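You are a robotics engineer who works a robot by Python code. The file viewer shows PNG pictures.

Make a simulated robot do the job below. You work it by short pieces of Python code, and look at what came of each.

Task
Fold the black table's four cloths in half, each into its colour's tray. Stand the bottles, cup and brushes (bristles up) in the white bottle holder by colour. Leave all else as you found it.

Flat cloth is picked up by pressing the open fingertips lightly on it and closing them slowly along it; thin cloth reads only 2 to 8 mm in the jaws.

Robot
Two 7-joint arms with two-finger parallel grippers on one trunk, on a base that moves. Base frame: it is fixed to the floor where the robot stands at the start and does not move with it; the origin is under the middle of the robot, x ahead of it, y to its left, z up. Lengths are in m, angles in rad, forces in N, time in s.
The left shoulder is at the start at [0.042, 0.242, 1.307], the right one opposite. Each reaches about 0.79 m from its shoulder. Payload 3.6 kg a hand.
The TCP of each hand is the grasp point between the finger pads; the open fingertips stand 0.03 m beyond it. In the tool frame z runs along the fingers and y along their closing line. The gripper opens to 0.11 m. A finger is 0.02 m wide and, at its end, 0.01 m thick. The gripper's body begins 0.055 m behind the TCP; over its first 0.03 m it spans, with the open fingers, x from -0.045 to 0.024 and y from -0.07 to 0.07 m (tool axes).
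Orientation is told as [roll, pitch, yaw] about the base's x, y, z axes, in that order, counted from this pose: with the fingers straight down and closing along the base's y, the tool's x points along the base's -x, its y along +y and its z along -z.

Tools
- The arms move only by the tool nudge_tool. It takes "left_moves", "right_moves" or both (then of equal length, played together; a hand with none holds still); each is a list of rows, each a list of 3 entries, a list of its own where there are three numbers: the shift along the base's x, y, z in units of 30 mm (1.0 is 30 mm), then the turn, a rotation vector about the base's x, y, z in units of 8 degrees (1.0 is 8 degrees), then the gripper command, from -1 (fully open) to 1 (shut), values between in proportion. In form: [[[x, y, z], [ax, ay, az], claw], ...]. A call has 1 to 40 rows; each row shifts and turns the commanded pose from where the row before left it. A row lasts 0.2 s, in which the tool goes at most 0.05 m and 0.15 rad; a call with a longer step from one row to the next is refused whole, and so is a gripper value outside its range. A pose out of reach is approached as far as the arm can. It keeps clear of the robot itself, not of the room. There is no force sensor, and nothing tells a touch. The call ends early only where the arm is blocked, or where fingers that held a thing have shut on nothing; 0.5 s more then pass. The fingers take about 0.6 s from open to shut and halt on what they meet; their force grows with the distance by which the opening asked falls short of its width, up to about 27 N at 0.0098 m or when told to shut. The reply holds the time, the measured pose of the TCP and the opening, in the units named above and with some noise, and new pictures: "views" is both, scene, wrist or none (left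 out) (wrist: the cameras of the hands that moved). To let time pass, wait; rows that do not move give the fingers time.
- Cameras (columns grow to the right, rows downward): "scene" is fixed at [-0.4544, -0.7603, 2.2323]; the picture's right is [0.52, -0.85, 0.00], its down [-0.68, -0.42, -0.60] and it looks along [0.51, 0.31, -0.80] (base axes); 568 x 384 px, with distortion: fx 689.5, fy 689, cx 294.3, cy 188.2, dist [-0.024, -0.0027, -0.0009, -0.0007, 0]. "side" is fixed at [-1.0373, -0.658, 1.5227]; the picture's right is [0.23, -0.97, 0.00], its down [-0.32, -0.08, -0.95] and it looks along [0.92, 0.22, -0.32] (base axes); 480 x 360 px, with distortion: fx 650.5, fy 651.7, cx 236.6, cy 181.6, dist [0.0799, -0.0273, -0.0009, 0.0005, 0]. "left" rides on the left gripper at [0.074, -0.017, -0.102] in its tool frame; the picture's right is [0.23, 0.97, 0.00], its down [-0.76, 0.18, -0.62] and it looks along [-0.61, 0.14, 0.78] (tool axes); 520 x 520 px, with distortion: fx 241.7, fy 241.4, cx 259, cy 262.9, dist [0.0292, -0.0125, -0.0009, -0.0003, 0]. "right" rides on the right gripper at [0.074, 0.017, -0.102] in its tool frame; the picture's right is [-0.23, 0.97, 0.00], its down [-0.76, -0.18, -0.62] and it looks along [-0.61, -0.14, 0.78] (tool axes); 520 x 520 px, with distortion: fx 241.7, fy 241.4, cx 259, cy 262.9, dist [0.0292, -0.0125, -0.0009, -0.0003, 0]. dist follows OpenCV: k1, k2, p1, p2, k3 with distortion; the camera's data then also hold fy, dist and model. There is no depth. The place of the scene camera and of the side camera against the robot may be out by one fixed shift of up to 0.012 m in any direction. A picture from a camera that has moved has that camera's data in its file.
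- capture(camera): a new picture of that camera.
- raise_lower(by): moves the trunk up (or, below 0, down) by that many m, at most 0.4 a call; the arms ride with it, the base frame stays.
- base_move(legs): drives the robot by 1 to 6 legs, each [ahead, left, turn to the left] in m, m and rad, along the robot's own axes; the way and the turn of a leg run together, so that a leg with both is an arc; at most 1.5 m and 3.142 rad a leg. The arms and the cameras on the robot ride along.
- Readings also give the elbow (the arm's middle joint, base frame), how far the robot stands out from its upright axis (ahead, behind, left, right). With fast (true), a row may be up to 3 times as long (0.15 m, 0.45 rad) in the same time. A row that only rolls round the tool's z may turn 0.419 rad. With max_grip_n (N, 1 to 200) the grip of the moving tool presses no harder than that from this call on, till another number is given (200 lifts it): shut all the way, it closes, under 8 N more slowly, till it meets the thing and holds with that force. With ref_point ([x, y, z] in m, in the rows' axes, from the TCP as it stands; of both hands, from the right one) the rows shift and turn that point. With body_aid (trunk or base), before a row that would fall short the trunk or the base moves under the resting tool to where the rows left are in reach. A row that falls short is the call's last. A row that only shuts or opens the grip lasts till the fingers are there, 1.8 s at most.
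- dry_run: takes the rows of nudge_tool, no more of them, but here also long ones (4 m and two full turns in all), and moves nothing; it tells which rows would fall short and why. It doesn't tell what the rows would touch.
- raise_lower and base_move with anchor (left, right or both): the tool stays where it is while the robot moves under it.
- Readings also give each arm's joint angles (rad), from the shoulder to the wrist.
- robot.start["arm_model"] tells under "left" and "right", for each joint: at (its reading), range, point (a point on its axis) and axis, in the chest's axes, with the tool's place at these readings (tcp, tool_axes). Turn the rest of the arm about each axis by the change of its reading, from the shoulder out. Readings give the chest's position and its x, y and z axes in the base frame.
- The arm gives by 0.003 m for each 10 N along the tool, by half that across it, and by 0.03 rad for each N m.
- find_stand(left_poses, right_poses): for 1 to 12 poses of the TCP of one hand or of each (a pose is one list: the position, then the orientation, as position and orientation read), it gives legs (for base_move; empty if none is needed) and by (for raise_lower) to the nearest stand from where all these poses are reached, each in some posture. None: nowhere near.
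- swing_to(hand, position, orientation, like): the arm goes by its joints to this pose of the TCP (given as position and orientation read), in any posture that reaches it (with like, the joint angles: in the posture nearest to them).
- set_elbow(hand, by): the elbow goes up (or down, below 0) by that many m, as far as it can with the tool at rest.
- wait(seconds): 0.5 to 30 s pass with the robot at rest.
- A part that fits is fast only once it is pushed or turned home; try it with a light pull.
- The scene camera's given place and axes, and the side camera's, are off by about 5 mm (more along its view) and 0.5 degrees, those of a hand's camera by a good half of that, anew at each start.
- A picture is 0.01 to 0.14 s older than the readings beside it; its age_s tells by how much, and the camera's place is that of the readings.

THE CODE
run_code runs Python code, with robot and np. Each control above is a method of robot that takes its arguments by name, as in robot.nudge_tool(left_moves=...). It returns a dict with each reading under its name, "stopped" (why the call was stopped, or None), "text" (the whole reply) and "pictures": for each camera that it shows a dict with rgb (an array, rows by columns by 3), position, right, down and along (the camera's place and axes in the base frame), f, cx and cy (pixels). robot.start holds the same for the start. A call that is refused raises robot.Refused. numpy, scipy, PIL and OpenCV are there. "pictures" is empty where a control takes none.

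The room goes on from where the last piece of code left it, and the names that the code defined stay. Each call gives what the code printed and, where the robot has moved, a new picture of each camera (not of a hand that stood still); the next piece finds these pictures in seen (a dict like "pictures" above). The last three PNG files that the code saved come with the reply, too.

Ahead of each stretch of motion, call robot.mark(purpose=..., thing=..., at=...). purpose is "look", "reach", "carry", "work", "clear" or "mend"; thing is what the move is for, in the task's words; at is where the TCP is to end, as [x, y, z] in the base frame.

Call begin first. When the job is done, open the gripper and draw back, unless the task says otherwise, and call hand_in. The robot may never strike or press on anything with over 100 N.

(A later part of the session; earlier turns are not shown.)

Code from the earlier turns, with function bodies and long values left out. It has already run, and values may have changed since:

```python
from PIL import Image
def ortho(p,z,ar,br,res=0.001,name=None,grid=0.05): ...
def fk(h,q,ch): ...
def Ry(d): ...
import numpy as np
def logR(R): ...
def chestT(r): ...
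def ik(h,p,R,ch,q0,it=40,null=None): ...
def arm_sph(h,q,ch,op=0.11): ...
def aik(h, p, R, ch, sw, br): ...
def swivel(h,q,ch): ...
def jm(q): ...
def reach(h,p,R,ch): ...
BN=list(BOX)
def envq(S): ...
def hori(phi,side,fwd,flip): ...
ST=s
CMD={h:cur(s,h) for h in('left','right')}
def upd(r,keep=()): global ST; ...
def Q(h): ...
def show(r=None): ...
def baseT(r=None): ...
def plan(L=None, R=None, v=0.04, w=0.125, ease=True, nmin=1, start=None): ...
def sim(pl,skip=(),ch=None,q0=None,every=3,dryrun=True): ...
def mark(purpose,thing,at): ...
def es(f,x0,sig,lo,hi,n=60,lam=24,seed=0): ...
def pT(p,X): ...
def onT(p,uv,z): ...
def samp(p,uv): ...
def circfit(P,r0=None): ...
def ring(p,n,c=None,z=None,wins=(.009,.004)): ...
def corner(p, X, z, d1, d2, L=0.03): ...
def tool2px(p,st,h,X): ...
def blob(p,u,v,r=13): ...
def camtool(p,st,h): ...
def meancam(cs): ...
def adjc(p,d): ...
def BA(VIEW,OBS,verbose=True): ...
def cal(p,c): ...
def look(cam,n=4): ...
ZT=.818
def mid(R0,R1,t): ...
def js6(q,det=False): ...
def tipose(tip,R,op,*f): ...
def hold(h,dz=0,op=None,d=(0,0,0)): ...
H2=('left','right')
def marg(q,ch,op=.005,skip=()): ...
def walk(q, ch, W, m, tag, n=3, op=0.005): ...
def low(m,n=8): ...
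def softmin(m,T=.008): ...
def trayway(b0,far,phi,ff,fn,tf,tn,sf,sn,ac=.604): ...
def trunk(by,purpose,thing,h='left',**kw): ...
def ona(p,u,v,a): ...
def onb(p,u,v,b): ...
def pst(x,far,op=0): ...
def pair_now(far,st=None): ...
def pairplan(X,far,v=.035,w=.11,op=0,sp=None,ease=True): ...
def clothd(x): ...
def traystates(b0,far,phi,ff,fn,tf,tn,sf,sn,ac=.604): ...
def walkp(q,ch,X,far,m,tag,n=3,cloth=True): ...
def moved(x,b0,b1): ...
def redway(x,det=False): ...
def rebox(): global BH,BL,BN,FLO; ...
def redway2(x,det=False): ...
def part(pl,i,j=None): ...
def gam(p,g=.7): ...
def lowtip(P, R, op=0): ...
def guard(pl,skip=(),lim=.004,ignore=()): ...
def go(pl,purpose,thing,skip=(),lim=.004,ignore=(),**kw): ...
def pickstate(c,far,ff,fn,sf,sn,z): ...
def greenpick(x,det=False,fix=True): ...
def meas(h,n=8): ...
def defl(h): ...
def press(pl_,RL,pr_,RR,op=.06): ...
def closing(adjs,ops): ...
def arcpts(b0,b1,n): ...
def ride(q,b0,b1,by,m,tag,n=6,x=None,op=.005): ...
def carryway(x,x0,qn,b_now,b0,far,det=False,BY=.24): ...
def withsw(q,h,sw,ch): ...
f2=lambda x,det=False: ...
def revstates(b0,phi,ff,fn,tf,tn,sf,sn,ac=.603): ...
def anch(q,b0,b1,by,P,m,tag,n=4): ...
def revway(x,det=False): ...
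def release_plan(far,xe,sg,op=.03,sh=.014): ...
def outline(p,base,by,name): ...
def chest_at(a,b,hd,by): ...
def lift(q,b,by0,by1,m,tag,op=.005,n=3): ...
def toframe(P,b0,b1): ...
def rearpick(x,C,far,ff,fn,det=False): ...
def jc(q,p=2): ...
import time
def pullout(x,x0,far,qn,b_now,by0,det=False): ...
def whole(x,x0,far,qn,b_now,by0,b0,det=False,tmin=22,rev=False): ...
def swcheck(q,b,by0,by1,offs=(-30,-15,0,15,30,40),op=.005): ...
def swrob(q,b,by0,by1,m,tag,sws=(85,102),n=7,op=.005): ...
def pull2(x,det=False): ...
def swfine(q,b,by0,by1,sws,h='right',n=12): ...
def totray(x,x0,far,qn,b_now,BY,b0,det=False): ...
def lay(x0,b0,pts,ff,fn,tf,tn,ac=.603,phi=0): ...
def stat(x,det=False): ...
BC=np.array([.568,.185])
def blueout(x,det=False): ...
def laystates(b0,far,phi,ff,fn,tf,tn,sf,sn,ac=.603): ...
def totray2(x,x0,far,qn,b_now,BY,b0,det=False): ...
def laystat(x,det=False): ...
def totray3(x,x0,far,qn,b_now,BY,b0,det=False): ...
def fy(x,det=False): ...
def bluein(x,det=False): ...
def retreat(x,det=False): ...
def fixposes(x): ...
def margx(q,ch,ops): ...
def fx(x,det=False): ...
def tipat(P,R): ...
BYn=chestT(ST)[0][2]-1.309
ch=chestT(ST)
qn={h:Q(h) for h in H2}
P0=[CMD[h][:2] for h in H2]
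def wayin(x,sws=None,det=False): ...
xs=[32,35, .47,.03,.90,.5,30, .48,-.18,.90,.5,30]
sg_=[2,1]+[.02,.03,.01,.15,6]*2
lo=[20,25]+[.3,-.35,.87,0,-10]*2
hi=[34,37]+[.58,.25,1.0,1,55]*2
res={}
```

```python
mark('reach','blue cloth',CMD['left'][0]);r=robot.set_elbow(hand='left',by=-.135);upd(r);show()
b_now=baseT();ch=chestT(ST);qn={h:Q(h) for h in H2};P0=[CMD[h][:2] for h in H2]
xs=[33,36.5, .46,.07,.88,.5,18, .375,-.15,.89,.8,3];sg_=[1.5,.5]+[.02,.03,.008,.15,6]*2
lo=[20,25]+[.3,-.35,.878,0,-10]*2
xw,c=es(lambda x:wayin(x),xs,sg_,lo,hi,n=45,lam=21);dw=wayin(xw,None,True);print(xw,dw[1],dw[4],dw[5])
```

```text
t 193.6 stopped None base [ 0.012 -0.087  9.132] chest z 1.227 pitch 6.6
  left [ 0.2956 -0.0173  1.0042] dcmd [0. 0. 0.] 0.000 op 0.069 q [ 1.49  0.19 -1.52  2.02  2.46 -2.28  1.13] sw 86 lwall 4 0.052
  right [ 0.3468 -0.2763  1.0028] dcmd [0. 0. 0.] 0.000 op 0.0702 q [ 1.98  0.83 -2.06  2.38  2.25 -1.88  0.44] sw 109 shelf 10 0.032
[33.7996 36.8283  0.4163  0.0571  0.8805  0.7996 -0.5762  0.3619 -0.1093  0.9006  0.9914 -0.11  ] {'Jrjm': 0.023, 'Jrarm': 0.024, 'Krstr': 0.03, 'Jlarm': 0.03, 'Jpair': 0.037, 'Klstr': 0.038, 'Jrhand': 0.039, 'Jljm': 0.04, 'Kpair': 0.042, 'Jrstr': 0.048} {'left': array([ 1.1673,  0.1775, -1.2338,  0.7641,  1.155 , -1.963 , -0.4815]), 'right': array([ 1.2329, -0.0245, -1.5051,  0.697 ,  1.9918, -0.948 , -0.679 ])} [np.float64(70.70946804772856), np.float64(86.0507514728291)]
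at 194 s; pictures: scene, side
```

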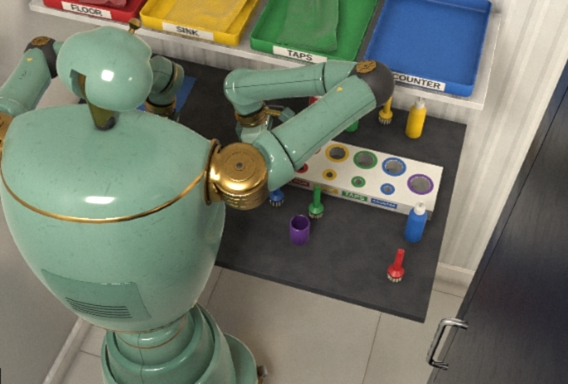

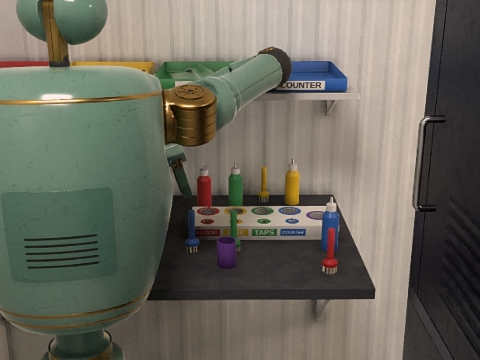

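```python
Pm,Pp=dw[2],dw[3]
pl=plan(L=[(Pm[0][0],Pm[0][1],.076),(Pp[0][0],Pp[0][1],.076,.85)],R=[(Pm[1][0],Pm[1][1],.076),(Pp[1][0],Pp[1][1],.076,.85)])
guard(pl);sim(pl,every=1)
```

```text
N 18 [('r:jm', (0.0142, 0)), ('r:bb#t', (0.0253, 7)), ('l:jm', (0.0286, 10)), ('r:shelf', (0.0291, 2)), ('l:lwall', (0.0367, 15)), ('r:tfgreen', (0.0368, 0))] {'left': [1.22, 0.24, -1.27, 0.9, 1.3, -2.11, -0.38], 'right': [1.3, 0.04, -1.52, 0.85, 1.96, -0.98, -0.54]}
 0 |l e0.000 jm0.43 rc0.38 sw 87 lwall/4 0.053 bb#t/45 0.251 ch0.07 |r e0.000 jm0.14 rc0.28 sw108 shelf/10 0.031 bb#t/12 0.047 ch0.13 pair 0.064
 1 |l e0.000 jm0.47 rc0.39 sw 89 shelf/10 0.053 bb#t/45 0.242 ch0.09 |r e0.000 jm0.15 rc0.28 sw106 shelf/6 0.031 bb#t/12 0.047 ch0.12 pair 0.062
 2 |l e0.000 jm0.50 rc0.40 sw 91 shelf/10 0.049 bb#t/41 0.234 ch0.10 |r e0.000 jm0.16 rc0.28 sw103 shelf/6 0.029 bb#t/12 0.060 ch0.12 pair 0.062
 3 |l e0.000 jm0.46 rc0.42 sw 92 shelf/10 0.050 bb#t/41 0.232 ch0.12 |r e0.000 jm0.17 rc0.29 sw102 shelf/6 0.031 bb#t/25 0.077 ch0.12 pair 0.064
 4 |l e0.000 jm0.42 rc0.43 sw 93 shelf/10 0.056 bb#t/39 0.230 ch0.14 |r e0.000 jm0.19 rc0.29 sw100 shelf/6 0.035 bb#t/55 0.084 ch0.13 pair 0.066
 5 |l e0.000 jm0.39 rc0.44 sw 93 shelf/10 0.064 bb#t/10 0.232 ch0.15 |r e0.000 jm0.21 rc0.30 sw 99 shelf/6 0.044 bb#t/55 0.059 ch0.13 pair 0.058
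 6 |l e0.000 jm0.36 rc0.46 sw 93 lwall/4 0.066 bb#t/10 0.230 ch0.15 |r e0.000 jm0.24 rc0.31 sw 98 shelf/6 0.056 bb#t/55 0.037 ch0.13 pair 0.052
 7 |l e0.000 jm0.33 rc0.47 sw 93 lwall/4 0.066 bb#t/10 0.232 ch0.15 |r e0.000 jm0.27 rc0.31 sw 96 shelf/4 0.065 bb#t/55 0.025 ch0.13 pair 0.049
 8 |l e0.000 jm0.30 rc0.48 sw 91 lwall/4 0.065 bb#t/10 0.240 ch0.15 |r e0.000 jm0.30 rc0.32 sw 95 shelf/4 0.071 bb#t/55 0.031 ch0.14 pair 0.047
 9 |l e0.000 jm0.29 rc0.48 sw 89 lwall/4 0.060 bb#t/10 0.256 ch0.15 |r e0.000 jm0.37 rc0.34 sw 96 shelf/4 0.064 bb#t/55 0.050 ch0.14 pair 0.044
10 |l e0.000 jm0.29 rc0.49 sw 86 lwall/4 0.055 bb#t/10 0.275 ch0.15 |r e0.000 jm0.45 rc0.36 sw 96 shelf/4 0.056 bb#t/55 0.072 ch0.16 pair 0.042
11 |l e0.000 jm0.29 rc0.50 sw 82 lwall/4 0.050 bb#t/10 0.297 ch0.15 |r e0.000 jm0.56 rc0.39 sw 96 shelf/4 0.049 bb#t/55 0.097 ch0.18 pair 0.039
12 |l e0.000 jm0.32 rc0.51 sw 78 lwall/4 0.045 bb#t/10 0.321 ch0.15 |r e0.000 jm0.70 rc0.42 sw 96 shelf/4 0.041 bb#t/7 0.123 ch0.20 pair 0.038
13 |l e0.000 jm0.38 rc0.52 sw 75 lwall/4 0.042 Rb#t/10 0.345 ch0.16 |r e0.000 jm0.85 rc0.45 sw 96 shelf/4 0.035 bb#t/6 0.134 ch0.19 pair 0.039
14 |l e0.000 jm0.47 rc0.53 sw 73 lwall/4 0.038 Rb/10 0.364 ch0.16 |r e0.000 jm0.75 rc0.48 sw 95 shelf/4 0.033 bb#t/6 0.141 ch0.18 pair 0.042
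15 |l e0.000 jm0.59 rc0.55 sw 72 lwall/4 0.037 Rb/10 0.385 ch0.16 |r e0.000 jm0.63 rc0.52 sw 92 shelf/4 0.034 bb#t/4 0.141 ch0.16 pair 0.046
16 |l e0.000 jm0.65 rc0.56 sw 73 lwall/4 0.037 Rb/10 0.403 ch0.16 |r e0.000 jm0.52 rc0.55 sw 89 shelf/4 0.038 bb#t/4 0.138 ch0.15 pair 0.049
17 |l e0.000 jm0.64 rc0.57 sw 73 lwall/4 0.039 Rb/10 0.413 ch0.16 |r e0.000 jm0.44 rc0.57 sw 87 shelf/4 0.040 bb#t/4 0.141 ch0.14 pair 0.052
N 18 {'left': array([ 1.22,  0.24, -1.27,  0.9 ,  1.3 , -2.11, -0.38]), 'right': array([ 1.3 ,  0.04, -1.52,  0.85,  1.96, -0.98, -0.54])}
DRY: every row is in reach
at 194 s; pictures: scene, side
```

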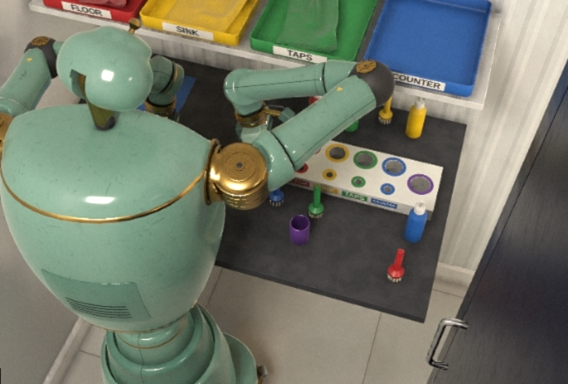

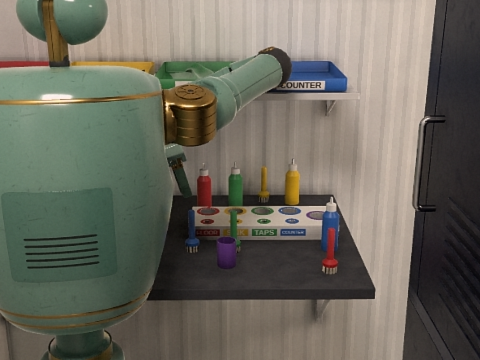

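```python
def swtest(pl,offs=(0,6,12),skip=()):
    ch=chestT(ST);q={h:Q(h) for h in H2}
    for h in pl:
        w={o:(1,) for o in offs}
        for i,(P,Rr,op) in enumerate(pl[h]):
            q[h],e=ik(h,P,Rr,ch,q[h]);s=swivel(h,q[h],ch)
            for o in offs:
                qq=aik(h,P,Rr,ch,s+np.radians(o)*min(1,(i+1)/6),-1)
                if qq is None: continue
                S=arm_sph(h,qq,ch,max(op,0))[:11];D=envq(S);a,b=np.unravel_index(D.argmin(),D.shape);w[o]=min(w[o],(round(float(D.min()),3),i,BN[b],int(a)))
        print(h,w)
pl=plan(L=[(Pm[0][0],Pm[0][1],.076),(Pp[0][0],Pp[0][1],.076,.85)],R=[(Pm[1][0]+[0,.008,.012],Pm[1][1],.076),(Pp[1][0],Pp[1][1],.076,.85)])
ok=guard(pl,lim=.012);swtest(pl,(-8,0,6,12))
```

```text
N 18 [('r:jm', (0.0142, 0)), ('r:shelf', (0.028, 2)), ('l:jm', (0.0286, 10)), ('pair', (0.0308, 11)), ('r:tfgreen', (0.0362, 1)), ('l:lwall', (0.0366, 15))] {'left': [1.22, 0.24, -1.27, 0.9, 1.3, -2.11, -0.38], 'right': [1.29, 0.04, -1.51, 0.85, 1.96, -0.98, -0.53]}
left {-8: (0.044, 15, 'lwall', 4), 0: (0.036, 15, 'lwall', 4), 6: (0.032, 15, 'lwall', 4), 12: (0.03, 15, 'lwall', 4)}
right {-8: (0.03, 1, 'shelf', 6), 0: (0.028, 2, 'shelf', 6), 6: (0.015, 13, 'shelf', 4), 12: (-0.001, 13, 'shelf', 4)}
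at 194 s; pictures: none, as the robot has not moved
```

```python
r=go(part(pl,0,9),'reach','blue cloth',lim=.012)
guard(part(pl,9));swtest(part(pl,9),(0,4,8))
```

```text
N 9 [('r:jm', (0.0142, 0)), ('r:shelf', (0.028, 2)), ('l:jm', (0.0302, 8)), ('pair', (0.0337, 8)), ('r:tfgreen', (0.0362, 1)), ('r:trgreen', (0.0387, 2))] {'left': [1.25, 0.16, -1.6, 1.51, 2.05, -2.56, 0.71], 'right': [1.26, 0.84, -1.7, 2.23, 1.28, -0.89, 0.28]}
t 195.8 stopped None base [ 0.012 -0.087  9.132] chest z 1.227 pitch 6.6
  left [0.4195 0.0592 0.881 ] dcmd [ 0.3 -0.3  0.5] 0.005 op 0.0749 q [ 1.32  0.15 -1.69  1.51  2.04 -2.42  0.64] sw 98 lwall 4 0.066
  right [ 0.3628 -0.0979  0.9116] dcmd [ 0.1 -0.4  0. ] 0.003 op 0.076 q [ 1.26  0.84 -1.7   2.23  1.28 -0.9   0.29] sw 95 shelf 4 0.065
N 9 [('pair', (0.0308, 2)), ('l:lwall', (0.0313, 6)), ('r:shelf', (0.0333, 5)), ('r:jm', (0.0355, 0)), ('l:jm', (0.0434, 1)), ('r:ik', (0.0488, 4))] {'left': [1.28, 0.25, -1.41, 0.9, 1.4, -2.05, -0.36], 'right': [1.29, 0.04, -1.51, 0.85, 1.96, -0.98, -0.54]}
left {0: (0.031, 6, 'lwall', 4), 4: (0.03, 6, 'lwall', 4), 8: (0.029, 6, 'lwall', 4)}
right {0: (0.033, 5, 'shelf', 4), 4: (0.021, 5, 'shelf', 4), 8: (0.01, 5, 'shelf', 4)}
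at 196 s; pictures: scene, right, left, side
```

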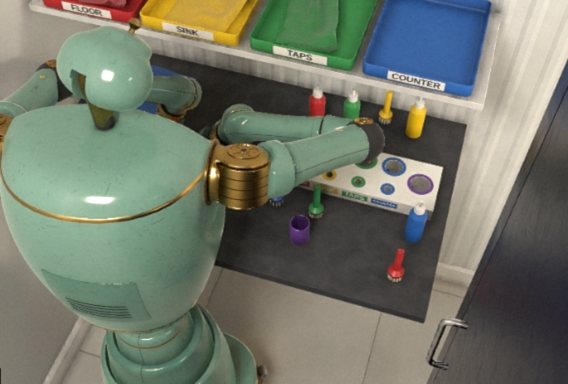

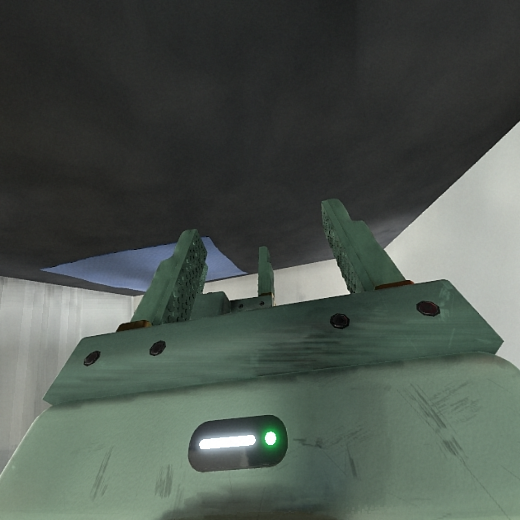

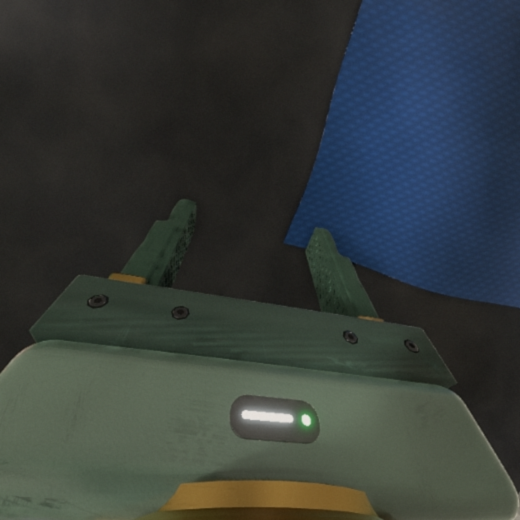

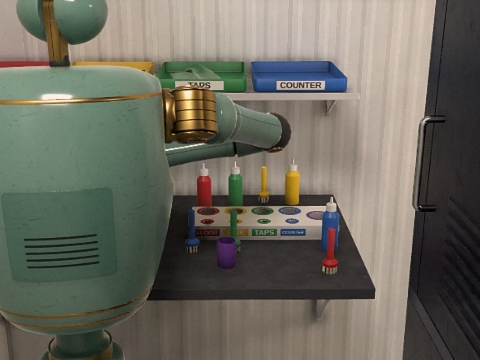

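```python
r=go(part(pl,9),'reach','blue cloth',lim=.012)
L48=look('left',8);R48=look('right',8)
im1=ortho(gam(L48),.821,(.42,.74),(.14,.35),.0005,None,.02);im2=ortho(gam(R48),.818,(.42,.74),(.02,.23),.0005,None,.02)
Image.fromarray(np.hstack([im1,im2])).save('a.png')
```

```text
N 9 [('pair', (0.0308, 2)), ('l:lwall', (0.0313, 6)), ('r:shelf', (0.0333, 5)), ('r:jm', (0.0355, 0)), ('l:jm', (0.0434, 1)), ('r:ik', (0.0488, 4))] {'left': [1.28, 0.25, -1.41, 0.9, 1.4, -2.05, -0.36], 'right': [1.29, 0.04, -1.51, 0.85, 1.96, -0.98, -0.54]}
t 198.3 stopped None base [ 0.012 -0.087  9.132] chest z 1.227 pitch 6.6
  left [0.5675 0.2545 0.8831] dcmd [-0.5  0.1  0.2] 0.006 op 0.0749 q [ 1.3   0.26 -1.45  0.91  1.43 -2.04 -0.35] sw 83 lwall 4 0.033
  right [0.5681 0.0795 0.8818] dcmd [ 0.1  0.5 -0.2] 0.004 op 0.076 q [ 1.28  0.04 -1.47  0.85  1.93 -1.01 -0.52] sw 84 shelf 4 0.045
at 198 s; pictures: scene, right, left, side, a.png
```

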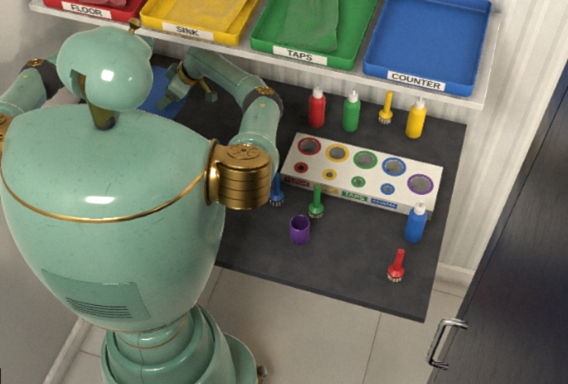

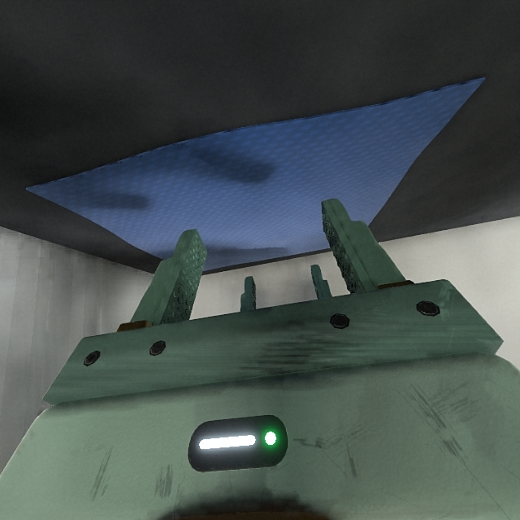

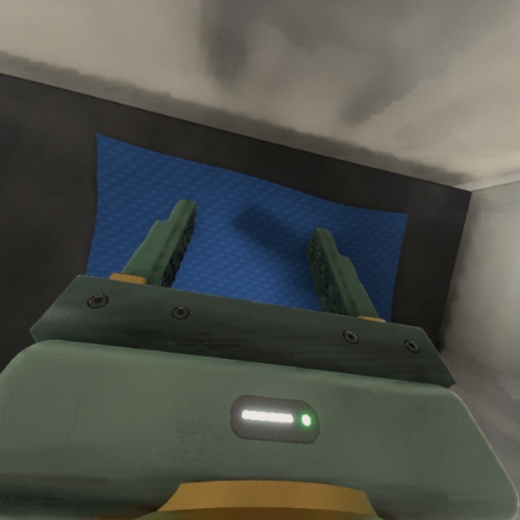

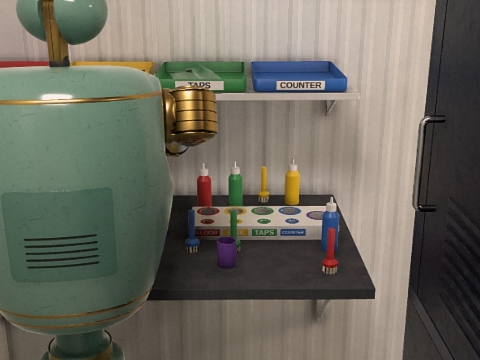

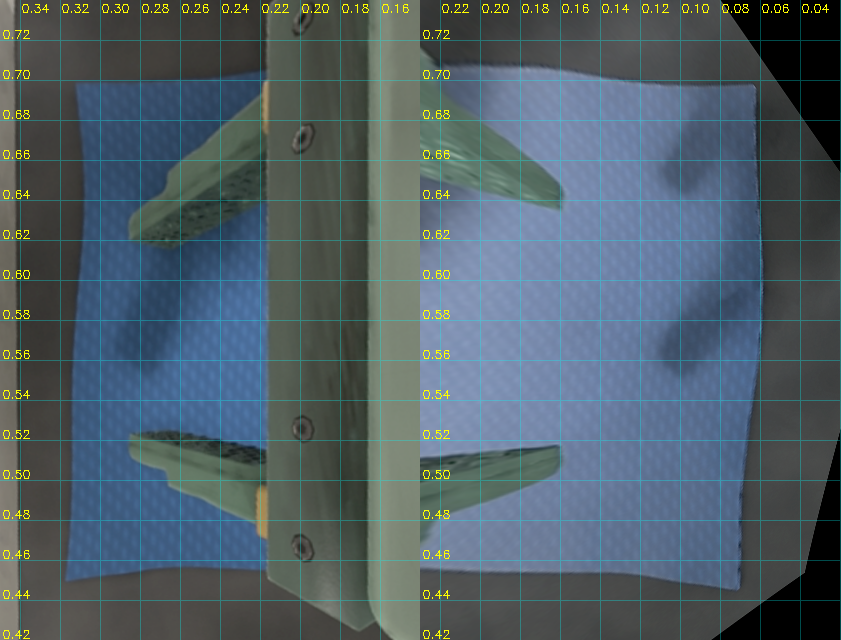

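```python
RLb=CMD['left'][1].copy();RRb=CMD['right'][1].copy();RLb=hori(90,0,33.8,1);RRb=hori(90,0,36.8,0)
print(logR(RLb@CMD['left'][1].T),logR(RRb@CMD['right'][1].T))
for bl in (.272,.278):
    A=lowtip([.5605,bl,.8175],RLb);B=lowtip([.556,.092,.8148],RRb);tl=A+.03*RLb[:,2];tr=B+.03*RRb[:,2];sf,sn=tl[1]-.186,tr[1]-.186;print(bl,tl,tr,sf,sn)
    pl=press([.5605,bl,.8175],RLb,[.556,.092,.8148],RRb,op=.08);guard(pl,ignore=('table',))
    def laystat2(x,det=False):
        ab,bb,hd,BY,ff,fn,tf,tn,sl,sr=x;m={};c2=chest_at(ab,bb,hd,BY)
        T=laystates(-.567,'left',0,ff,fn,tf,tn,sf,sn,ac=.602);q={}
        for h,p,s in zip(H2,pst(T[0],'left'),(sl,sr)):
            q[h]=aik(h,p[0],p[1],c2,np.radians(s),-1)
            if q[h] is None: return (1+reach(h,p[0],p[1],c2),) if det else 1+reach(h,p[0],p[1],c2)
        m.update({'P'+k:v for k,v in marg(q,c2).items()})
        q=walkp(q,c2,[T[0],T[1],T[3],T[5]],'left',m,'E',1,cloth=False);c=-softmin(m)
        return (c,low(m,8),q) if det else c
    xs_,c=es(laystat2,[.022,-.36,-37,.2,31,34,22,12,75,80],[.002,.015,3,.02,3,3,3,3,10,3],[-.1,-.42,-60,.1,0,5,15,10,0,75],[.022,.02,10,.33,45,50,45,45,120,120],n=30,lam=18);print(xs_,laystat2(xs_,True))
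```

```text
[ 0.  0. -0.] [-0.0005  0.     -0.    ]
0.272 [0.5605 0.2798 0.8227] [0.556  0.0995 0.8204] 0.09381125401117874 -0.08647312511308192
N 5 [('l:lwall', (0.0291, 0)), ('r:jm', (0.0409, 4)), ('r:ik', (0.0496, 2)), ('l:ik', (0.0497, 4)), ('r:shelf', (0.0511, 0)), ('pair', (0.0559, 0))] {'left': [1.25, 0.25, -1.47, 0.85, 1.35, -1.92, -0.41], 'right': [1.21, 0.01, -1.48, 0.79, 1.9, -0.94, -0.59]}
[  0.0207  -0.3464 -40.6828   0.1744  29.3799  35.1466  21.2453  10.      88.4899  75.    ] (np.float64(-0.01571204001798327), {'Elhand': 0.026, 'Erhand': 0.027, 'Erjm': 0.027, 'Elstr': 0.032, 'Erarm': 0.042, 'Plhand': 0.049, 'Plstr': 0.049, 'Prarm': 0.055}, {'left': array([ 1.4211,  0.8243, -1.6217,  1.4853,  1.2761, -1.1791, -1.1411]), 'right': array([ 1.346 , -0.2209, -1.6067,  1.2499,  1.1904, -1.4256,  1.2481])})
0.278 [0.5605 0.2858 0.8227] [0.556  0.0995 0.8204] 0.09981125401117874 -0.08647312511308192
N 5 [('l:lwall', (0.0261, 1)), ('r:jm', (0.0409, 4)), ('r:ik', (0.0496, 2)), ('l:ik', (0.0497, 4)), ('r:shelf', (0.051, 0)), ('pair', (0.0589, 0))] {'left': [1.25, 0.26, -1.47, 0.85, 1.35, -1.91, -0.42], 'right': [1.21, 0.01, -1.48, 0.79, 1.9, -0.94, -0.59]}
[  0.022   -0.3465 -41.6456   0.1865  33.1199  36.4457  15.027   10.      87.0903  76.2056] (np.float64(-0.015352022981157804), {'Erhand': 0.026, 'Erjm': 0.026, 'Elhand': 0.027, 'Elstr': 0.032, 'Erarm': 0.041, 'Epair': 0.052, 'Prarm': 0.053, 'Ppair': 0.053}, {'left': array([ 1.3842,  0.7834, -1.6046,  1.4571,  1.2212, -1.3118, -1.0859]), 'right': array([ 1.3156, -0.2288, -1.6253,  1.2452,  1.1303, -1.3816,  1.2431])})
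at 198 s; pictures: none, as the robot has not moved
```

```python
pl=press([.561,.276,.8168],RLb,[.5565,.092,.8143],RRb,op=.08)
r=go(pl,'reach','blue cloth',ignore=('table',))
for h in H2: print(h,CMD[h][0],defl(h))
```

```text
N 5 [('l:lwall', (0.0282, 1)), ('r:jm', (0.0406, 4)), ('r:ik', (0.0496, 2)), ('l:ik', (0.0497, 4)), ('r:shelf', (0.0513, 0)), ('pair', (0.058, 0))] {'left': [1.25, 0.26, -1.47, 0.84, 1.35, -1.91, -0.42], 'right': [1.21, 0.0, -1.48, 0.79, 1.9, -0.94, -0.6]}
t 199.4 stopped None base [ 0.012 -0.087  9.132] chest z 1.227 pitch 6.5
  left [0.5609 0.2662 0.8512] dcmd [-0.1 -0.9  4.2] 0.011 op 0.08 q [ 1.25  0.25 -1.47  0.84  1.35 -1.92 -0.42] sw 84 lwall 4 0.037
  right [0.5565 0.0807 0.8485] dcmd [ 0.  -0.8  4.5] 0.009 op 0.0803 q [ 1.21  0.01 -1.46  0.79  1.9  -0.96 -0.6 ] sw 83 table 55 0.050
left [0.561  0.2671 0.847 ] (array([-0.2465, -0.2855,  4.2036]), array([10.5579,  2.0986, -2.3471]))
right [0.5565 0.0816 0.844 ] (array([-0.4454, -0.0692,  4.9773]), array([4.7748, 6.646 , 2.3354]))
at 199 s; pictures: scene, right, left, side
```

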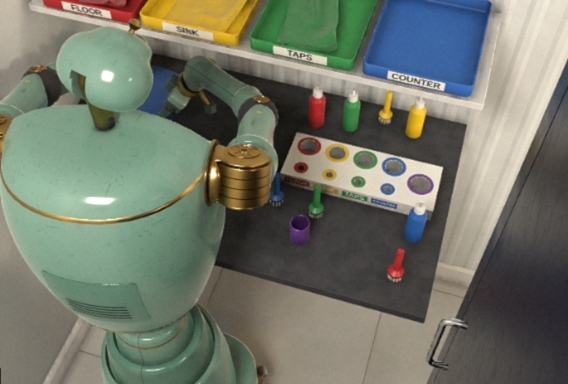

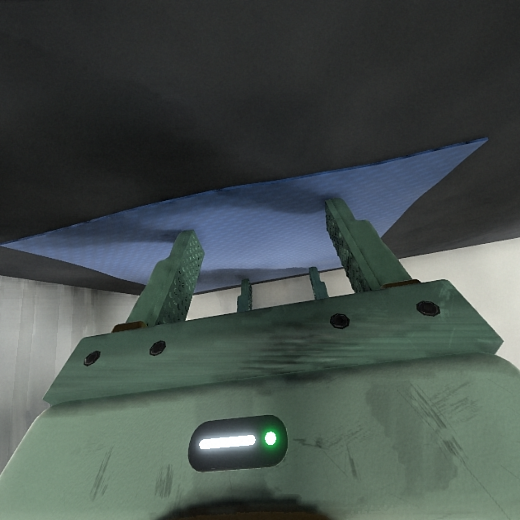

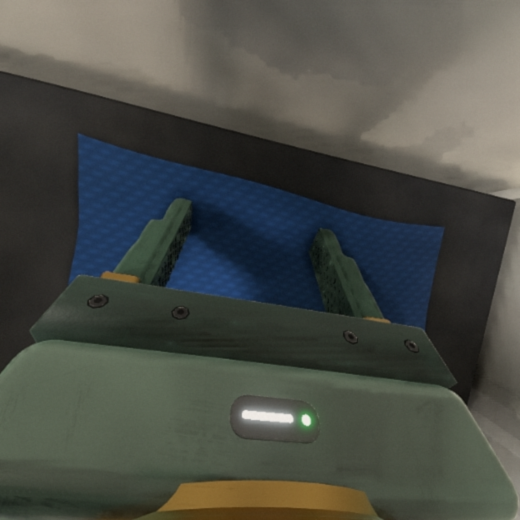

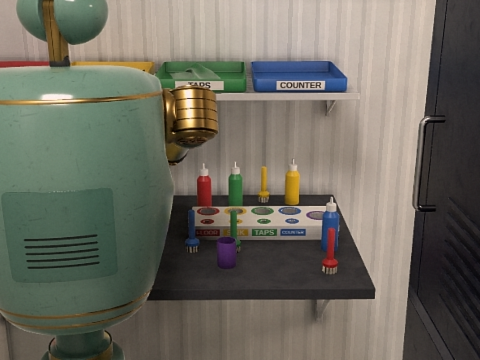

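```python
ops=list(np.linspace(.08,0,14))+[0,0]
pl=closing({'left':(-.4,[0,2.0,0]),'right':(.2,[0,6.6,0])},ops)
r=go(pl,'work','blue cloth',ignore=('table',))
for h in H2: print(h,CMD[h][0],defl(h))
L49=look('left',6);R49=look('right',6)
Image.fromarray(np.hstack([gam(L49,.6)['rgb'][100:340,100:420],gam(R49,.6)['rgb'][100:340,100:420]])).resize((1600,600),Image.BICUBIC).save('w.png')
im1=ortho(gam(L49),.821,(.44,.72),(.18,.35),.0005,None,.02);im2=ortho(gam(R49),.818,(.44,.72),(.02,.19),.0005,None,.02)
Image.fromarray(np.hstack([im1,im2])).save('a.png')
```

```text
N 16 [('r:jm', (0.0392, 0)), ('l:lwall', (0.0393, 15)), ('r:ik', (0.0497, 0)), ('l:ik', (0.0499, 15)), ('pair', (0.0609, 15)), ('l:jm', (0.0646, 0))] {'left': [1.24, 0.24, -1.47, 0.82, 1.34, -1.9, -0.44], 'right': [1.2, -0.01, -1.46, 0.76, 1.9, -0.96, -0.61]}
t 207.8 stopped None base [ 0.012 -0.087  9.132] chest z 1.227 pitch 6.5
  left [0.5606 0.2662 0.8513] dcmd [-0.4 -0.9  4.7] 0.007 op 0.0086 q [ 1.25  0.26 -1.46  0.85  1.34 -1.92 -0.42] sw 84 lwall 4 0.036
  right [0.5551 0.082  0.8484] dcmd [-1.4  0.4  4.2] 0.008 op 0.007 q [ 1.22  0.   -1.5   0.78  1.94 -0.95 -0.61] sw 85 table 55 0.050
left [0.561  0.2671 0.8466] (array([-0.6489, -0.2751,  4.7815]), array([ 5.8984, -3.6991, -3.5657]))
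right [0.5565 0.0816 0.8442] (array([-1.6802,  1.1542,  4.7208]), array([3.6038, 0.8937, 6.1491]))
at 208 s; pictures: scene, right, left, side, w.png, a.png
```

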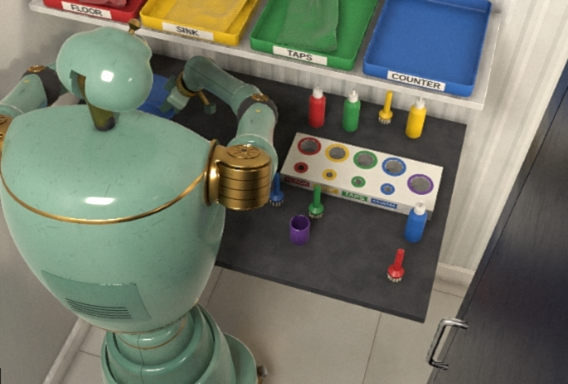

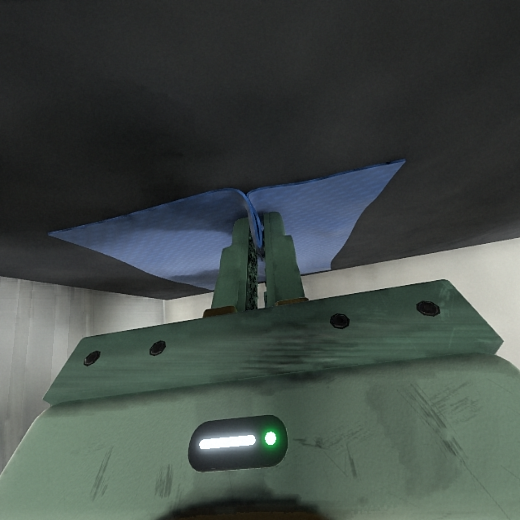

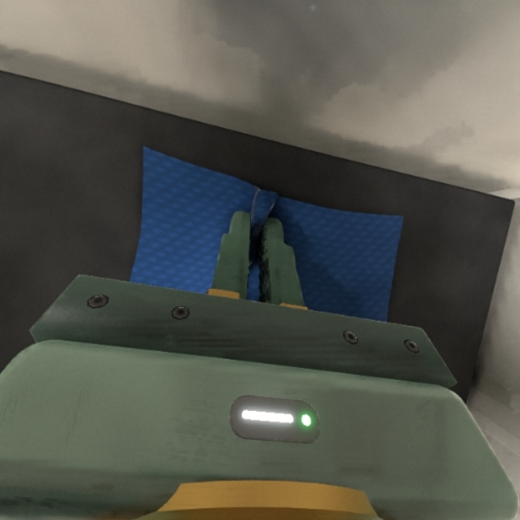

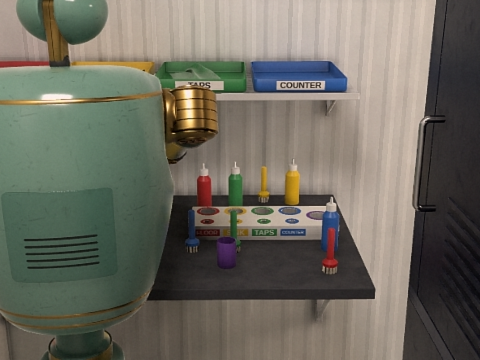

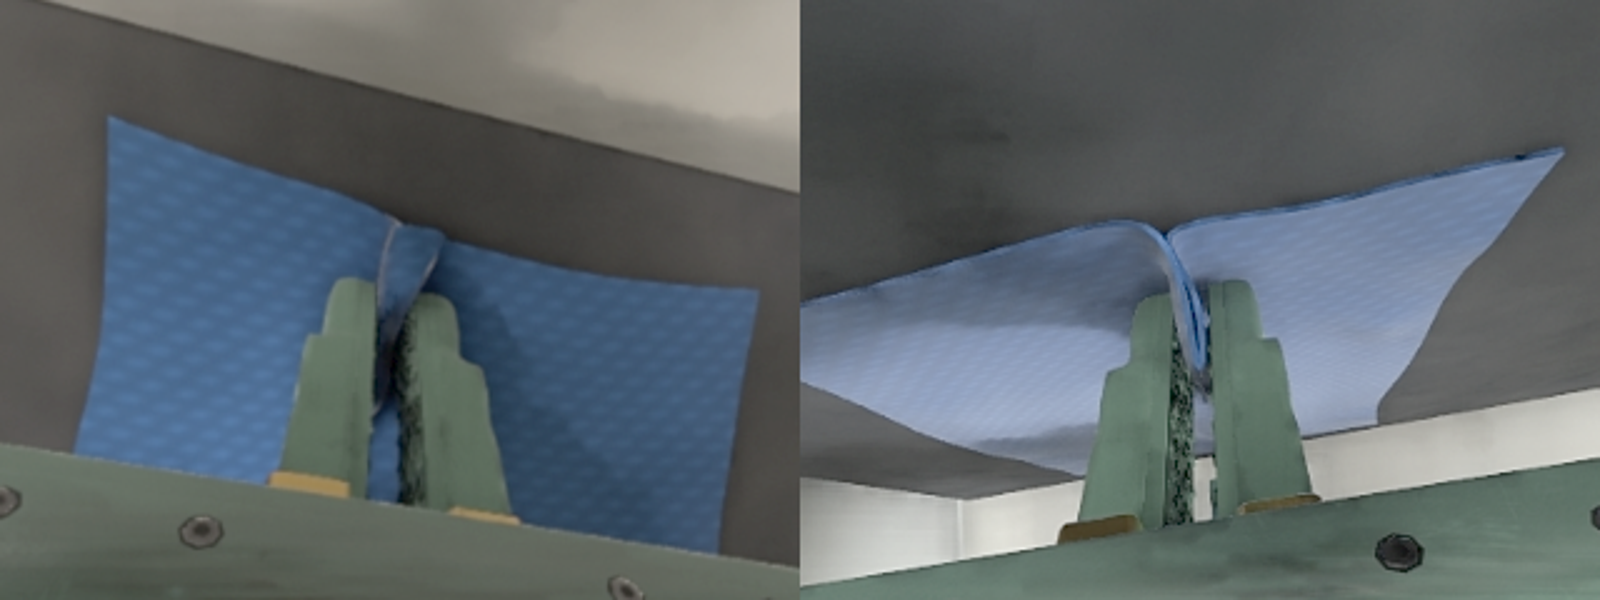

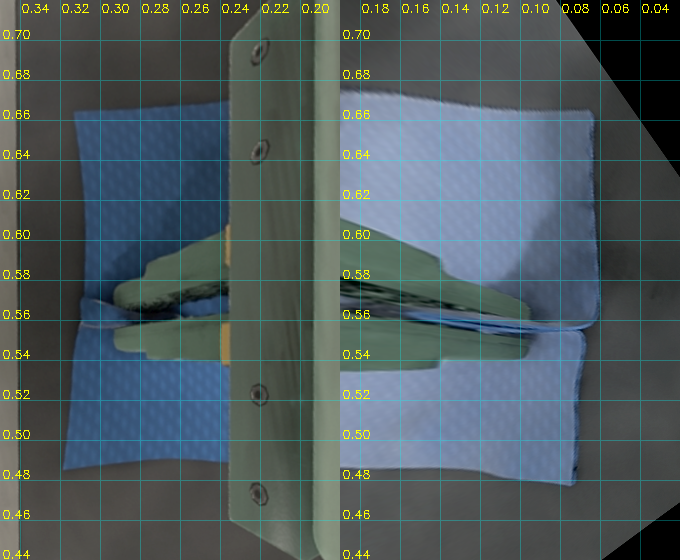

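```python
b_now=baseT();ch=chestT(ST);qn={h:Q(h) for h in H2};x0=pair_now('left');by0=ch[0][2]-1.309;print(x0)
def pull3(x,det=False):
    ra,rb,rz,rt,rphi,a2,b2,z2,t2,f3,n3,k2=x;m={};far='left';sg=-1
    X1=x0.copy();X1[2]+=.03;X1[1]-=.012;X1[6:8]=sg*2
    X3=x0.copy();X3[:3]=ra,rb,rz;X3[3]+=rphi;X3[6:8]=sg*rt;X3[4:6]=f3,n3
    X2=X1+(X3-X1)*k2;X2[:3]=a2,b2,z2;X2[6:8]=sg*t2
    q=walkp(qn,ch,[x0,X1],far,m,'A',1,cloth=False);q=walkp(q,ch,[X1,X2,X3],far,m,'A',4,cloth=False)
    swrob(q,b_now,by0,.21,m,'S',sws=(90,105),n=6)
    for j,t in enumerate(np.linspace(0,1,4)):
        y=X3.copy();y[2]+=t*.29;m['Bcl%d'%j]=clothd(y)
    c=-softmin(m,.005)+.015*(np.linalg.norm(X3[:3]-X2[:3])+np.linalg.norm(X2[:3]-X1[:3]))+.05*max(0,.905-z2)+.00004*(abs(t2)+abs(t2-rt))
    return (c,low(m,12),[X1,X2,X3],q) if det else c
t0=time.time();xo,c=es(pull3,[.33,-.04,.974,0,8,.47,-.03,.905,25,22,28,.5],[.01,.02,.005,4,5,.015,.03,.005,5,4,4,.15],[.25,-.25,.968,-12,-50,.38,-.15,.88,0,-10,-10,0],[.44,.2,1.1,50,20,.56,.2,.98,50,45,45,1],n=50,lam=21);d=pull3(xo,True);print(time.time()-t0,xo,d)
```

```text
[ 0.5587  0.1945  0.8209 88.5674 33.7851 36.7772  1.0734  1.4494  0.0894 -0.095 ]
78.02784943580627 [ 0.316   0.0094  0.975   0.4774 13.655   0.4444 -0.0051  0.9011  0.5686 37.169  45.      0.402 ] (np.float64(-0.007930751906125839), {'Alarm': 0.015, 'Arjm': 0.026, 'Ararm': 0.027, 'Bcl0': 0.029, 'Srsw': 0.029, 'Aljm': 0.036, 'Slsw': 0.04, 'Apair': 0.05, 'Alstr': 0.066, 'Arstr': 0.067, 'Alhand': 0.069, 'Arhand': 0.072}, [array([ 0.5587,  0.1825,  0.8509, 88.5674, 33.7851, 36.7772, -2.    , -2.    ,  0.0894, -0.095 ]), array([ 0.4444, -0.0051,  0.9011, 94.0566, 35.1454, 40.0826, -0.5686, -0.5686,  0.0894, -0.095 ]), array([  0.316 ,   0.0094,   0.975 , 102.2224,  37.169 ,  45.    ,  -0.4774,  -0.4774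,   0.0894,  -0.095 ])], {'left': array([ 1.7567,  0.1901, -1.8924,  2.0595,  2.6148, -2.3997,  1.2688]), 'right': array([ 1.3773,  0.9602, -1.6063,  2.3391,  1.7047, -0.8504, -0.126 ])})
at 208 s; pictures: none, as the robot has not moved
```

```python
X1,X2,X3=d[2]
for db,da in ((0,0),(-.02,.02),(-.04,.03)):
    X2b=X2.copy();X2b[1]+=db;X2b[0]+=da
    pl,Y=pairplan([x0,X1,X2b,X3],'left',sp=[.4,.9,.8]);guard(pl,ignore=('table',));swtest(pl,(-8,0,6,12));print([round(float(clothd(y_)),3) for y_ in Y[-6:]])
sim(pl,every=2);print(np.round(Y[:,:6],3))
```

```text
N 18 [('r:jm', (0.0174, 17)), ('l:lwall', (0.0208, 2)), ('l:jm', (0.0263, 17)), ('r:shelf', (0.031, 5)), ('l:shelf', (0.0344, 12)), ('r:tfgreen', (0.0475, 5))] {'left': [1.77, 0.18, -1.91, 2.06, 2.6, -2.37, 1.24], 'right': [1.36, 0.96, -1.58, 2.34, 1.71, -0.87, -0.12]}
left {-8: (0.022, 2, 'lwall', 4), 0: (0.021, 2, 'lwall', 4), 6: (0.02, 2, 'lwall', 4), 12: (0.019, 2, 'lwall', 4)}
right {-8: (0.033, 14, 'shelf', 10), 0: (0.031, 5, 'shelf', 4), 6: (0.015, 5, 'shelf', 4), 12: (0.002, 5, 'shelf', 4)}
[-0.026, -0.014, -0.001, 0.013, 0.024, 0.029]
N 19 [('r:jm', (0.0174, 18)), ('l:lwall', (0.0207, 2)), ('l:jm', (0.0261, 18)), ('l:shelf', (0.0261, 13)), ('r:shelf', (0.0273, 15)), ('l:tfyellow', (0.0426, 13))] {'left': [1.77, 0.19, -1.91, 2.06, 2.6, -2.37, 1.24], 'right': [1.34, 0.96, -1.56, 2.34, 1.71, -0.88, -0.12]}
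left {-8: (0.022, 2, 'lwall', 4), 0: (0.021, 2, 'lwall', 4), 6: (0.02, 2, 'lwall', 4), 12: (0.018, 12, 'shelf', 7)}
right {-8: (0.027, 14, 'shelf', 10), 0: (0.027, 14, 'shelf', 10), 6: (0.016, 5, 'shelf', 4), 12: (0.002, 5, 'shelf', 4)}
[-0.02, -0.009, 0.003, 0.015, 0.024, 0.029]
N 20 [('r:jm', (0.0174, 19)), ('l:lwall', (0.0207, 2)), ('l:shelf', (0.0223, 14)), ('r:shelf', (0.0248, 16)), ('l:jm', (0.0252, 11)), ('l:tfyellow', (0.0388, 14))] {'left': [1.77, 0.19, -1.9, 2.06, 2.6, -2.38, 1.25], 'right': [1.33, 0.96, -1.55, 2.34, 1.71, -0.89, -0.12]}
left {-8: (0.022, 2, 'lwall', 4), 0: (0.021, 2, 'lwall', 4), 6: (0.02, 2, 'lwall', 4), 12: (0.015, 13, 'shelf', 7)}
right {-8: (0.024, 15, 'shelf', 10), 0: (0.024, 15, 'shelf', 10), 6: (0.016, 5, 'shelf', 4), 12: (0.003, 5, 'shelf', 4)}
[-0.017, -0.007, 0.005, 0.016, 0.025, 0.029]
 0 |l e0.000 jm0.66 rc0.57 sw 84 lwall/4 0.036 Rb/10 0.419 ch0.16 |r e0.000 jm0.41 rc0.58 sw 86 table/55 0.051 bb#t/4 0.123 ch0.13 pair 0.060
 2 |l e0.000 jm0.71 rc0.56 sw 83 lwall/4 0.021 Rb/10 0.417 ch0.17 |r e0.000 jm0.50 rc0.56 sw 89 shelf/4 0.046 bb#t/4 0.132 ch0.14 pair 0.060
 4 |l e0.000 jm0.68 rc0.55 sw 83 lwall/4 0.029 Rb/10 0.391 ch0.17 |r e0.000 jm0.63 rc0.53 sw 90 shelf/4 0.034 bb#t/4 0.142 ch0.16 pair 0.060
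 6 |l e0.000 jm0.54 rc0.54 sw 83 lwall/4 0.061 Rb#t/10 0.332 ch0.16 |r e0.000 jm0.87 rc0.49 sw 90 shelf/4 0.033 gb#t/4 0.148 ch0.19 pair 0.060
 8 |l e0.000 jm0.35 rc0.54 sw 86 shelf/10 0.058 Rb#t/10 0.273 ch0.14 |r e0.000 jm0.88 rc0.45 sw 89 shelf/5 0.041 Rb/55 0.119 ch0.22 pair 0.061
10 |l e0.000 jm0.26 rc0.53 sw 93 shelf/10 0.047 bb#t/10 0.238 ch0.13 |r e0.000 jm0.74 rc0.42 sw 88 shelf/6 0.043 bb#t/55 0.100 ch0.23 pair 0.061
12 |l e0.000 jm0.26 rc0.51 sw101 shelf/10 0.033 bb#t/10 0.230 ch0.14 |r e0.000 jm0.62 rc0.40 sw 88 shelf/7 0.042 bb#t/55 0.082 ch0.24 pair 0.061
14 |l e0.000 jm0.32 rc0.47 sw108 shelf/10 0.022 bb#t/10 0.232 ch0.15 |r e0.000 jm0.48 rc0.37 sw 89 shelf/10 0.030 bb#t/55 0.065 ch0.21 pair 0.061
16 |l e0.000 jm0.33 rc0.42 sw113 shelf/10 0.038 bb#t/10 0.249 ch0.13 |r e0.000 jm0.32 rc0.33 sw 89 shelf/10 0.025 bb#t/55 0.059 ch0.16 pair 0.061
18 |l e0.000 jm0.27 rc0.37 sw115 lwall/4 0.058 bb#t/10 0.281 ch0.09 |r e0.000 jm0.20 rc0.29 sw 89 shelf/10 0.038 bb#t/55 0.075 ch0.11 pair 0.062
19 |l e0.000 jm0.26 rc0.36 sw115 lwall/4 0.051 bb#t/10 0.289 ch0.08 |r e0.000 jm0.17 rc0.29 sw 89 shelf/10 0.043 bb#t/55 0.081 ch0.10 pair 0.062
N 20 {'left': array([ 1.77,  0.19, -1.9 ,  2.06,  2.6 , -2.38,  1.25]), 'right': array([ 1.33,  0.96, -1.55,  2.34,  1.71, -0.89, -0.12])}
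DRY: every row is in reach
[[  0.559   0.194   0.825  88.567  33.785  36.777]
 [  0.559   0.192   0.835  88.567  33.785  36.777]
 [  0.559   0.185   0.847  88.567  33.785  36.777]
 [  0.558   0.176   0.856  88.612  33.796  36.804]
 [  0.554   0.153   0.863  88.878  33.862  36.964]
 [  0.547   0.122   0.869  89.347  33.978  37.247]
 [  0.538   0.085   0.874  89.98   34.135  37.628]
 [  0.527   0.046   0.879  90.736  34.323  38.083]
 [  0.514   0.01    0.884  91.577  34.531  38.589]
 [  0.5    -0.02    0.889  92.461  34.75   39.122]
 [  0.486  -0.039   0.895  93.349  34.97   39.657]
 [  0.472  -0.045   0.902  94.204  35.182  40.172]
 [  0.456  -0.045   0.911  95.107  35.406  40.715]
 [  0.438  -0.044   0.92   96.103  35.652  41.315]
 [  0.417  -0.04    0.93   97.184  35.92   41.966]
 [  0.394  -0.034   0.94   98.342  36.207  42.663]
 [  0.37   -0.025   0.951  99.567  36.511  43.401]
 [  0.344  -0.011   0.963 100.85   36.829  44.173]
 [  0.325   0.002   0.971 101.777  37.059  44.732]
 [  0.316   0.009   0.975 102.222  37.169  45.   ]]
at 208 s; pictures: scene, side
```

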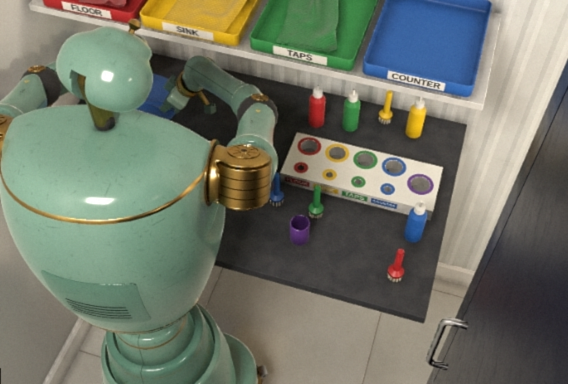

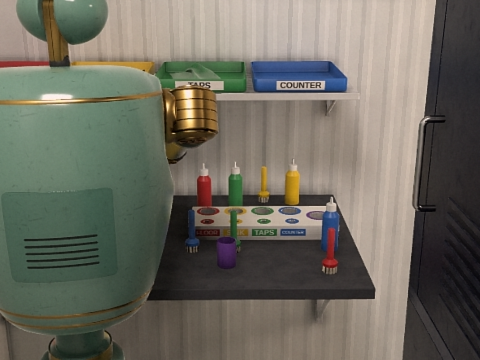

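```python
X1b=X1.copy();X1b[1]=x0[1]-.026;X1b[2]=x0[2]+.024;X1b[6:8]=0
X2b=X2.copy();X2b[0]+=.004
X3b=X3.copy();X3b[0]+=.004;X3b[2]+=.002
pl,Y=pairplan([x0,X1b,X2b,X3b],'left',sp=[.35,.85,.8]);swtest(pl,(-8,0,6,12))
r=go(pl,'carry','blue cloth',ignore=('table',),lim=.015)
L50=look('left',4);R50=look('right',4)
Image.fromarray(np.hstack([gam(L50,.6)['rgb'],gam(R50,.6)['rgb']])).resize((1560,780),Image.BICUBIC).save('w.png')
```

```text
left {-8: (0.031, 12, 'shelf', 10), 0: (0.031, 12, 'shelf', 10), 6: (0.031, 12, 'shelf', 7), 12: (0.025, 11, 'shelf', 7)}
right {-8: (0.029, 14, 'shelf', 10), 0: (0.029, 14, 'shelf', 10), 6: (0.021, 6, 'shelf', 4), 12: (0.006, 6, 'shelf', 4)}
N 18 [('r:jm', (0.0185, 17)), ('l:jm', (0.0253, 17)), ('r:shelf', (0.0292, 14)), ('l:shelf', (0.0317, 12)), ('l:lwall', (0.0365, 2)), ('r:tfgreen', (0.0459, 14))] {'left': [1.77, 0.19, -1.9, 2.05, 2.61, -2.38, 1.24], 'right': [1.35, 0.96, -1.56, 2.33, 1.73, -0.88, -0.14]}
t 212.0 stopped None base [ 0.012 -0.087  9.132] chest z 1.227 pitch 6.5
  left [0.3044 0.0792 1.001 ] dcmd [-0.3  0.2  0. ] 0.010 op 0.0066 q [ 1.82  0.17 -1.94  2.06  2.58 -2.3   1.18] sw 119 lwall 4 0.056
  right [ 0.3438 -0.1041  0.9985] dcmd [-0.7  0.1  0.2] 0.004 op 0.0027 q [ 1.35  0.96 -1.56  2.34  1.72 -0.88 -0.12] sw 90 shelf 10 0.039
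at 213 s; pictures: scene, right, left, side, w.png
```

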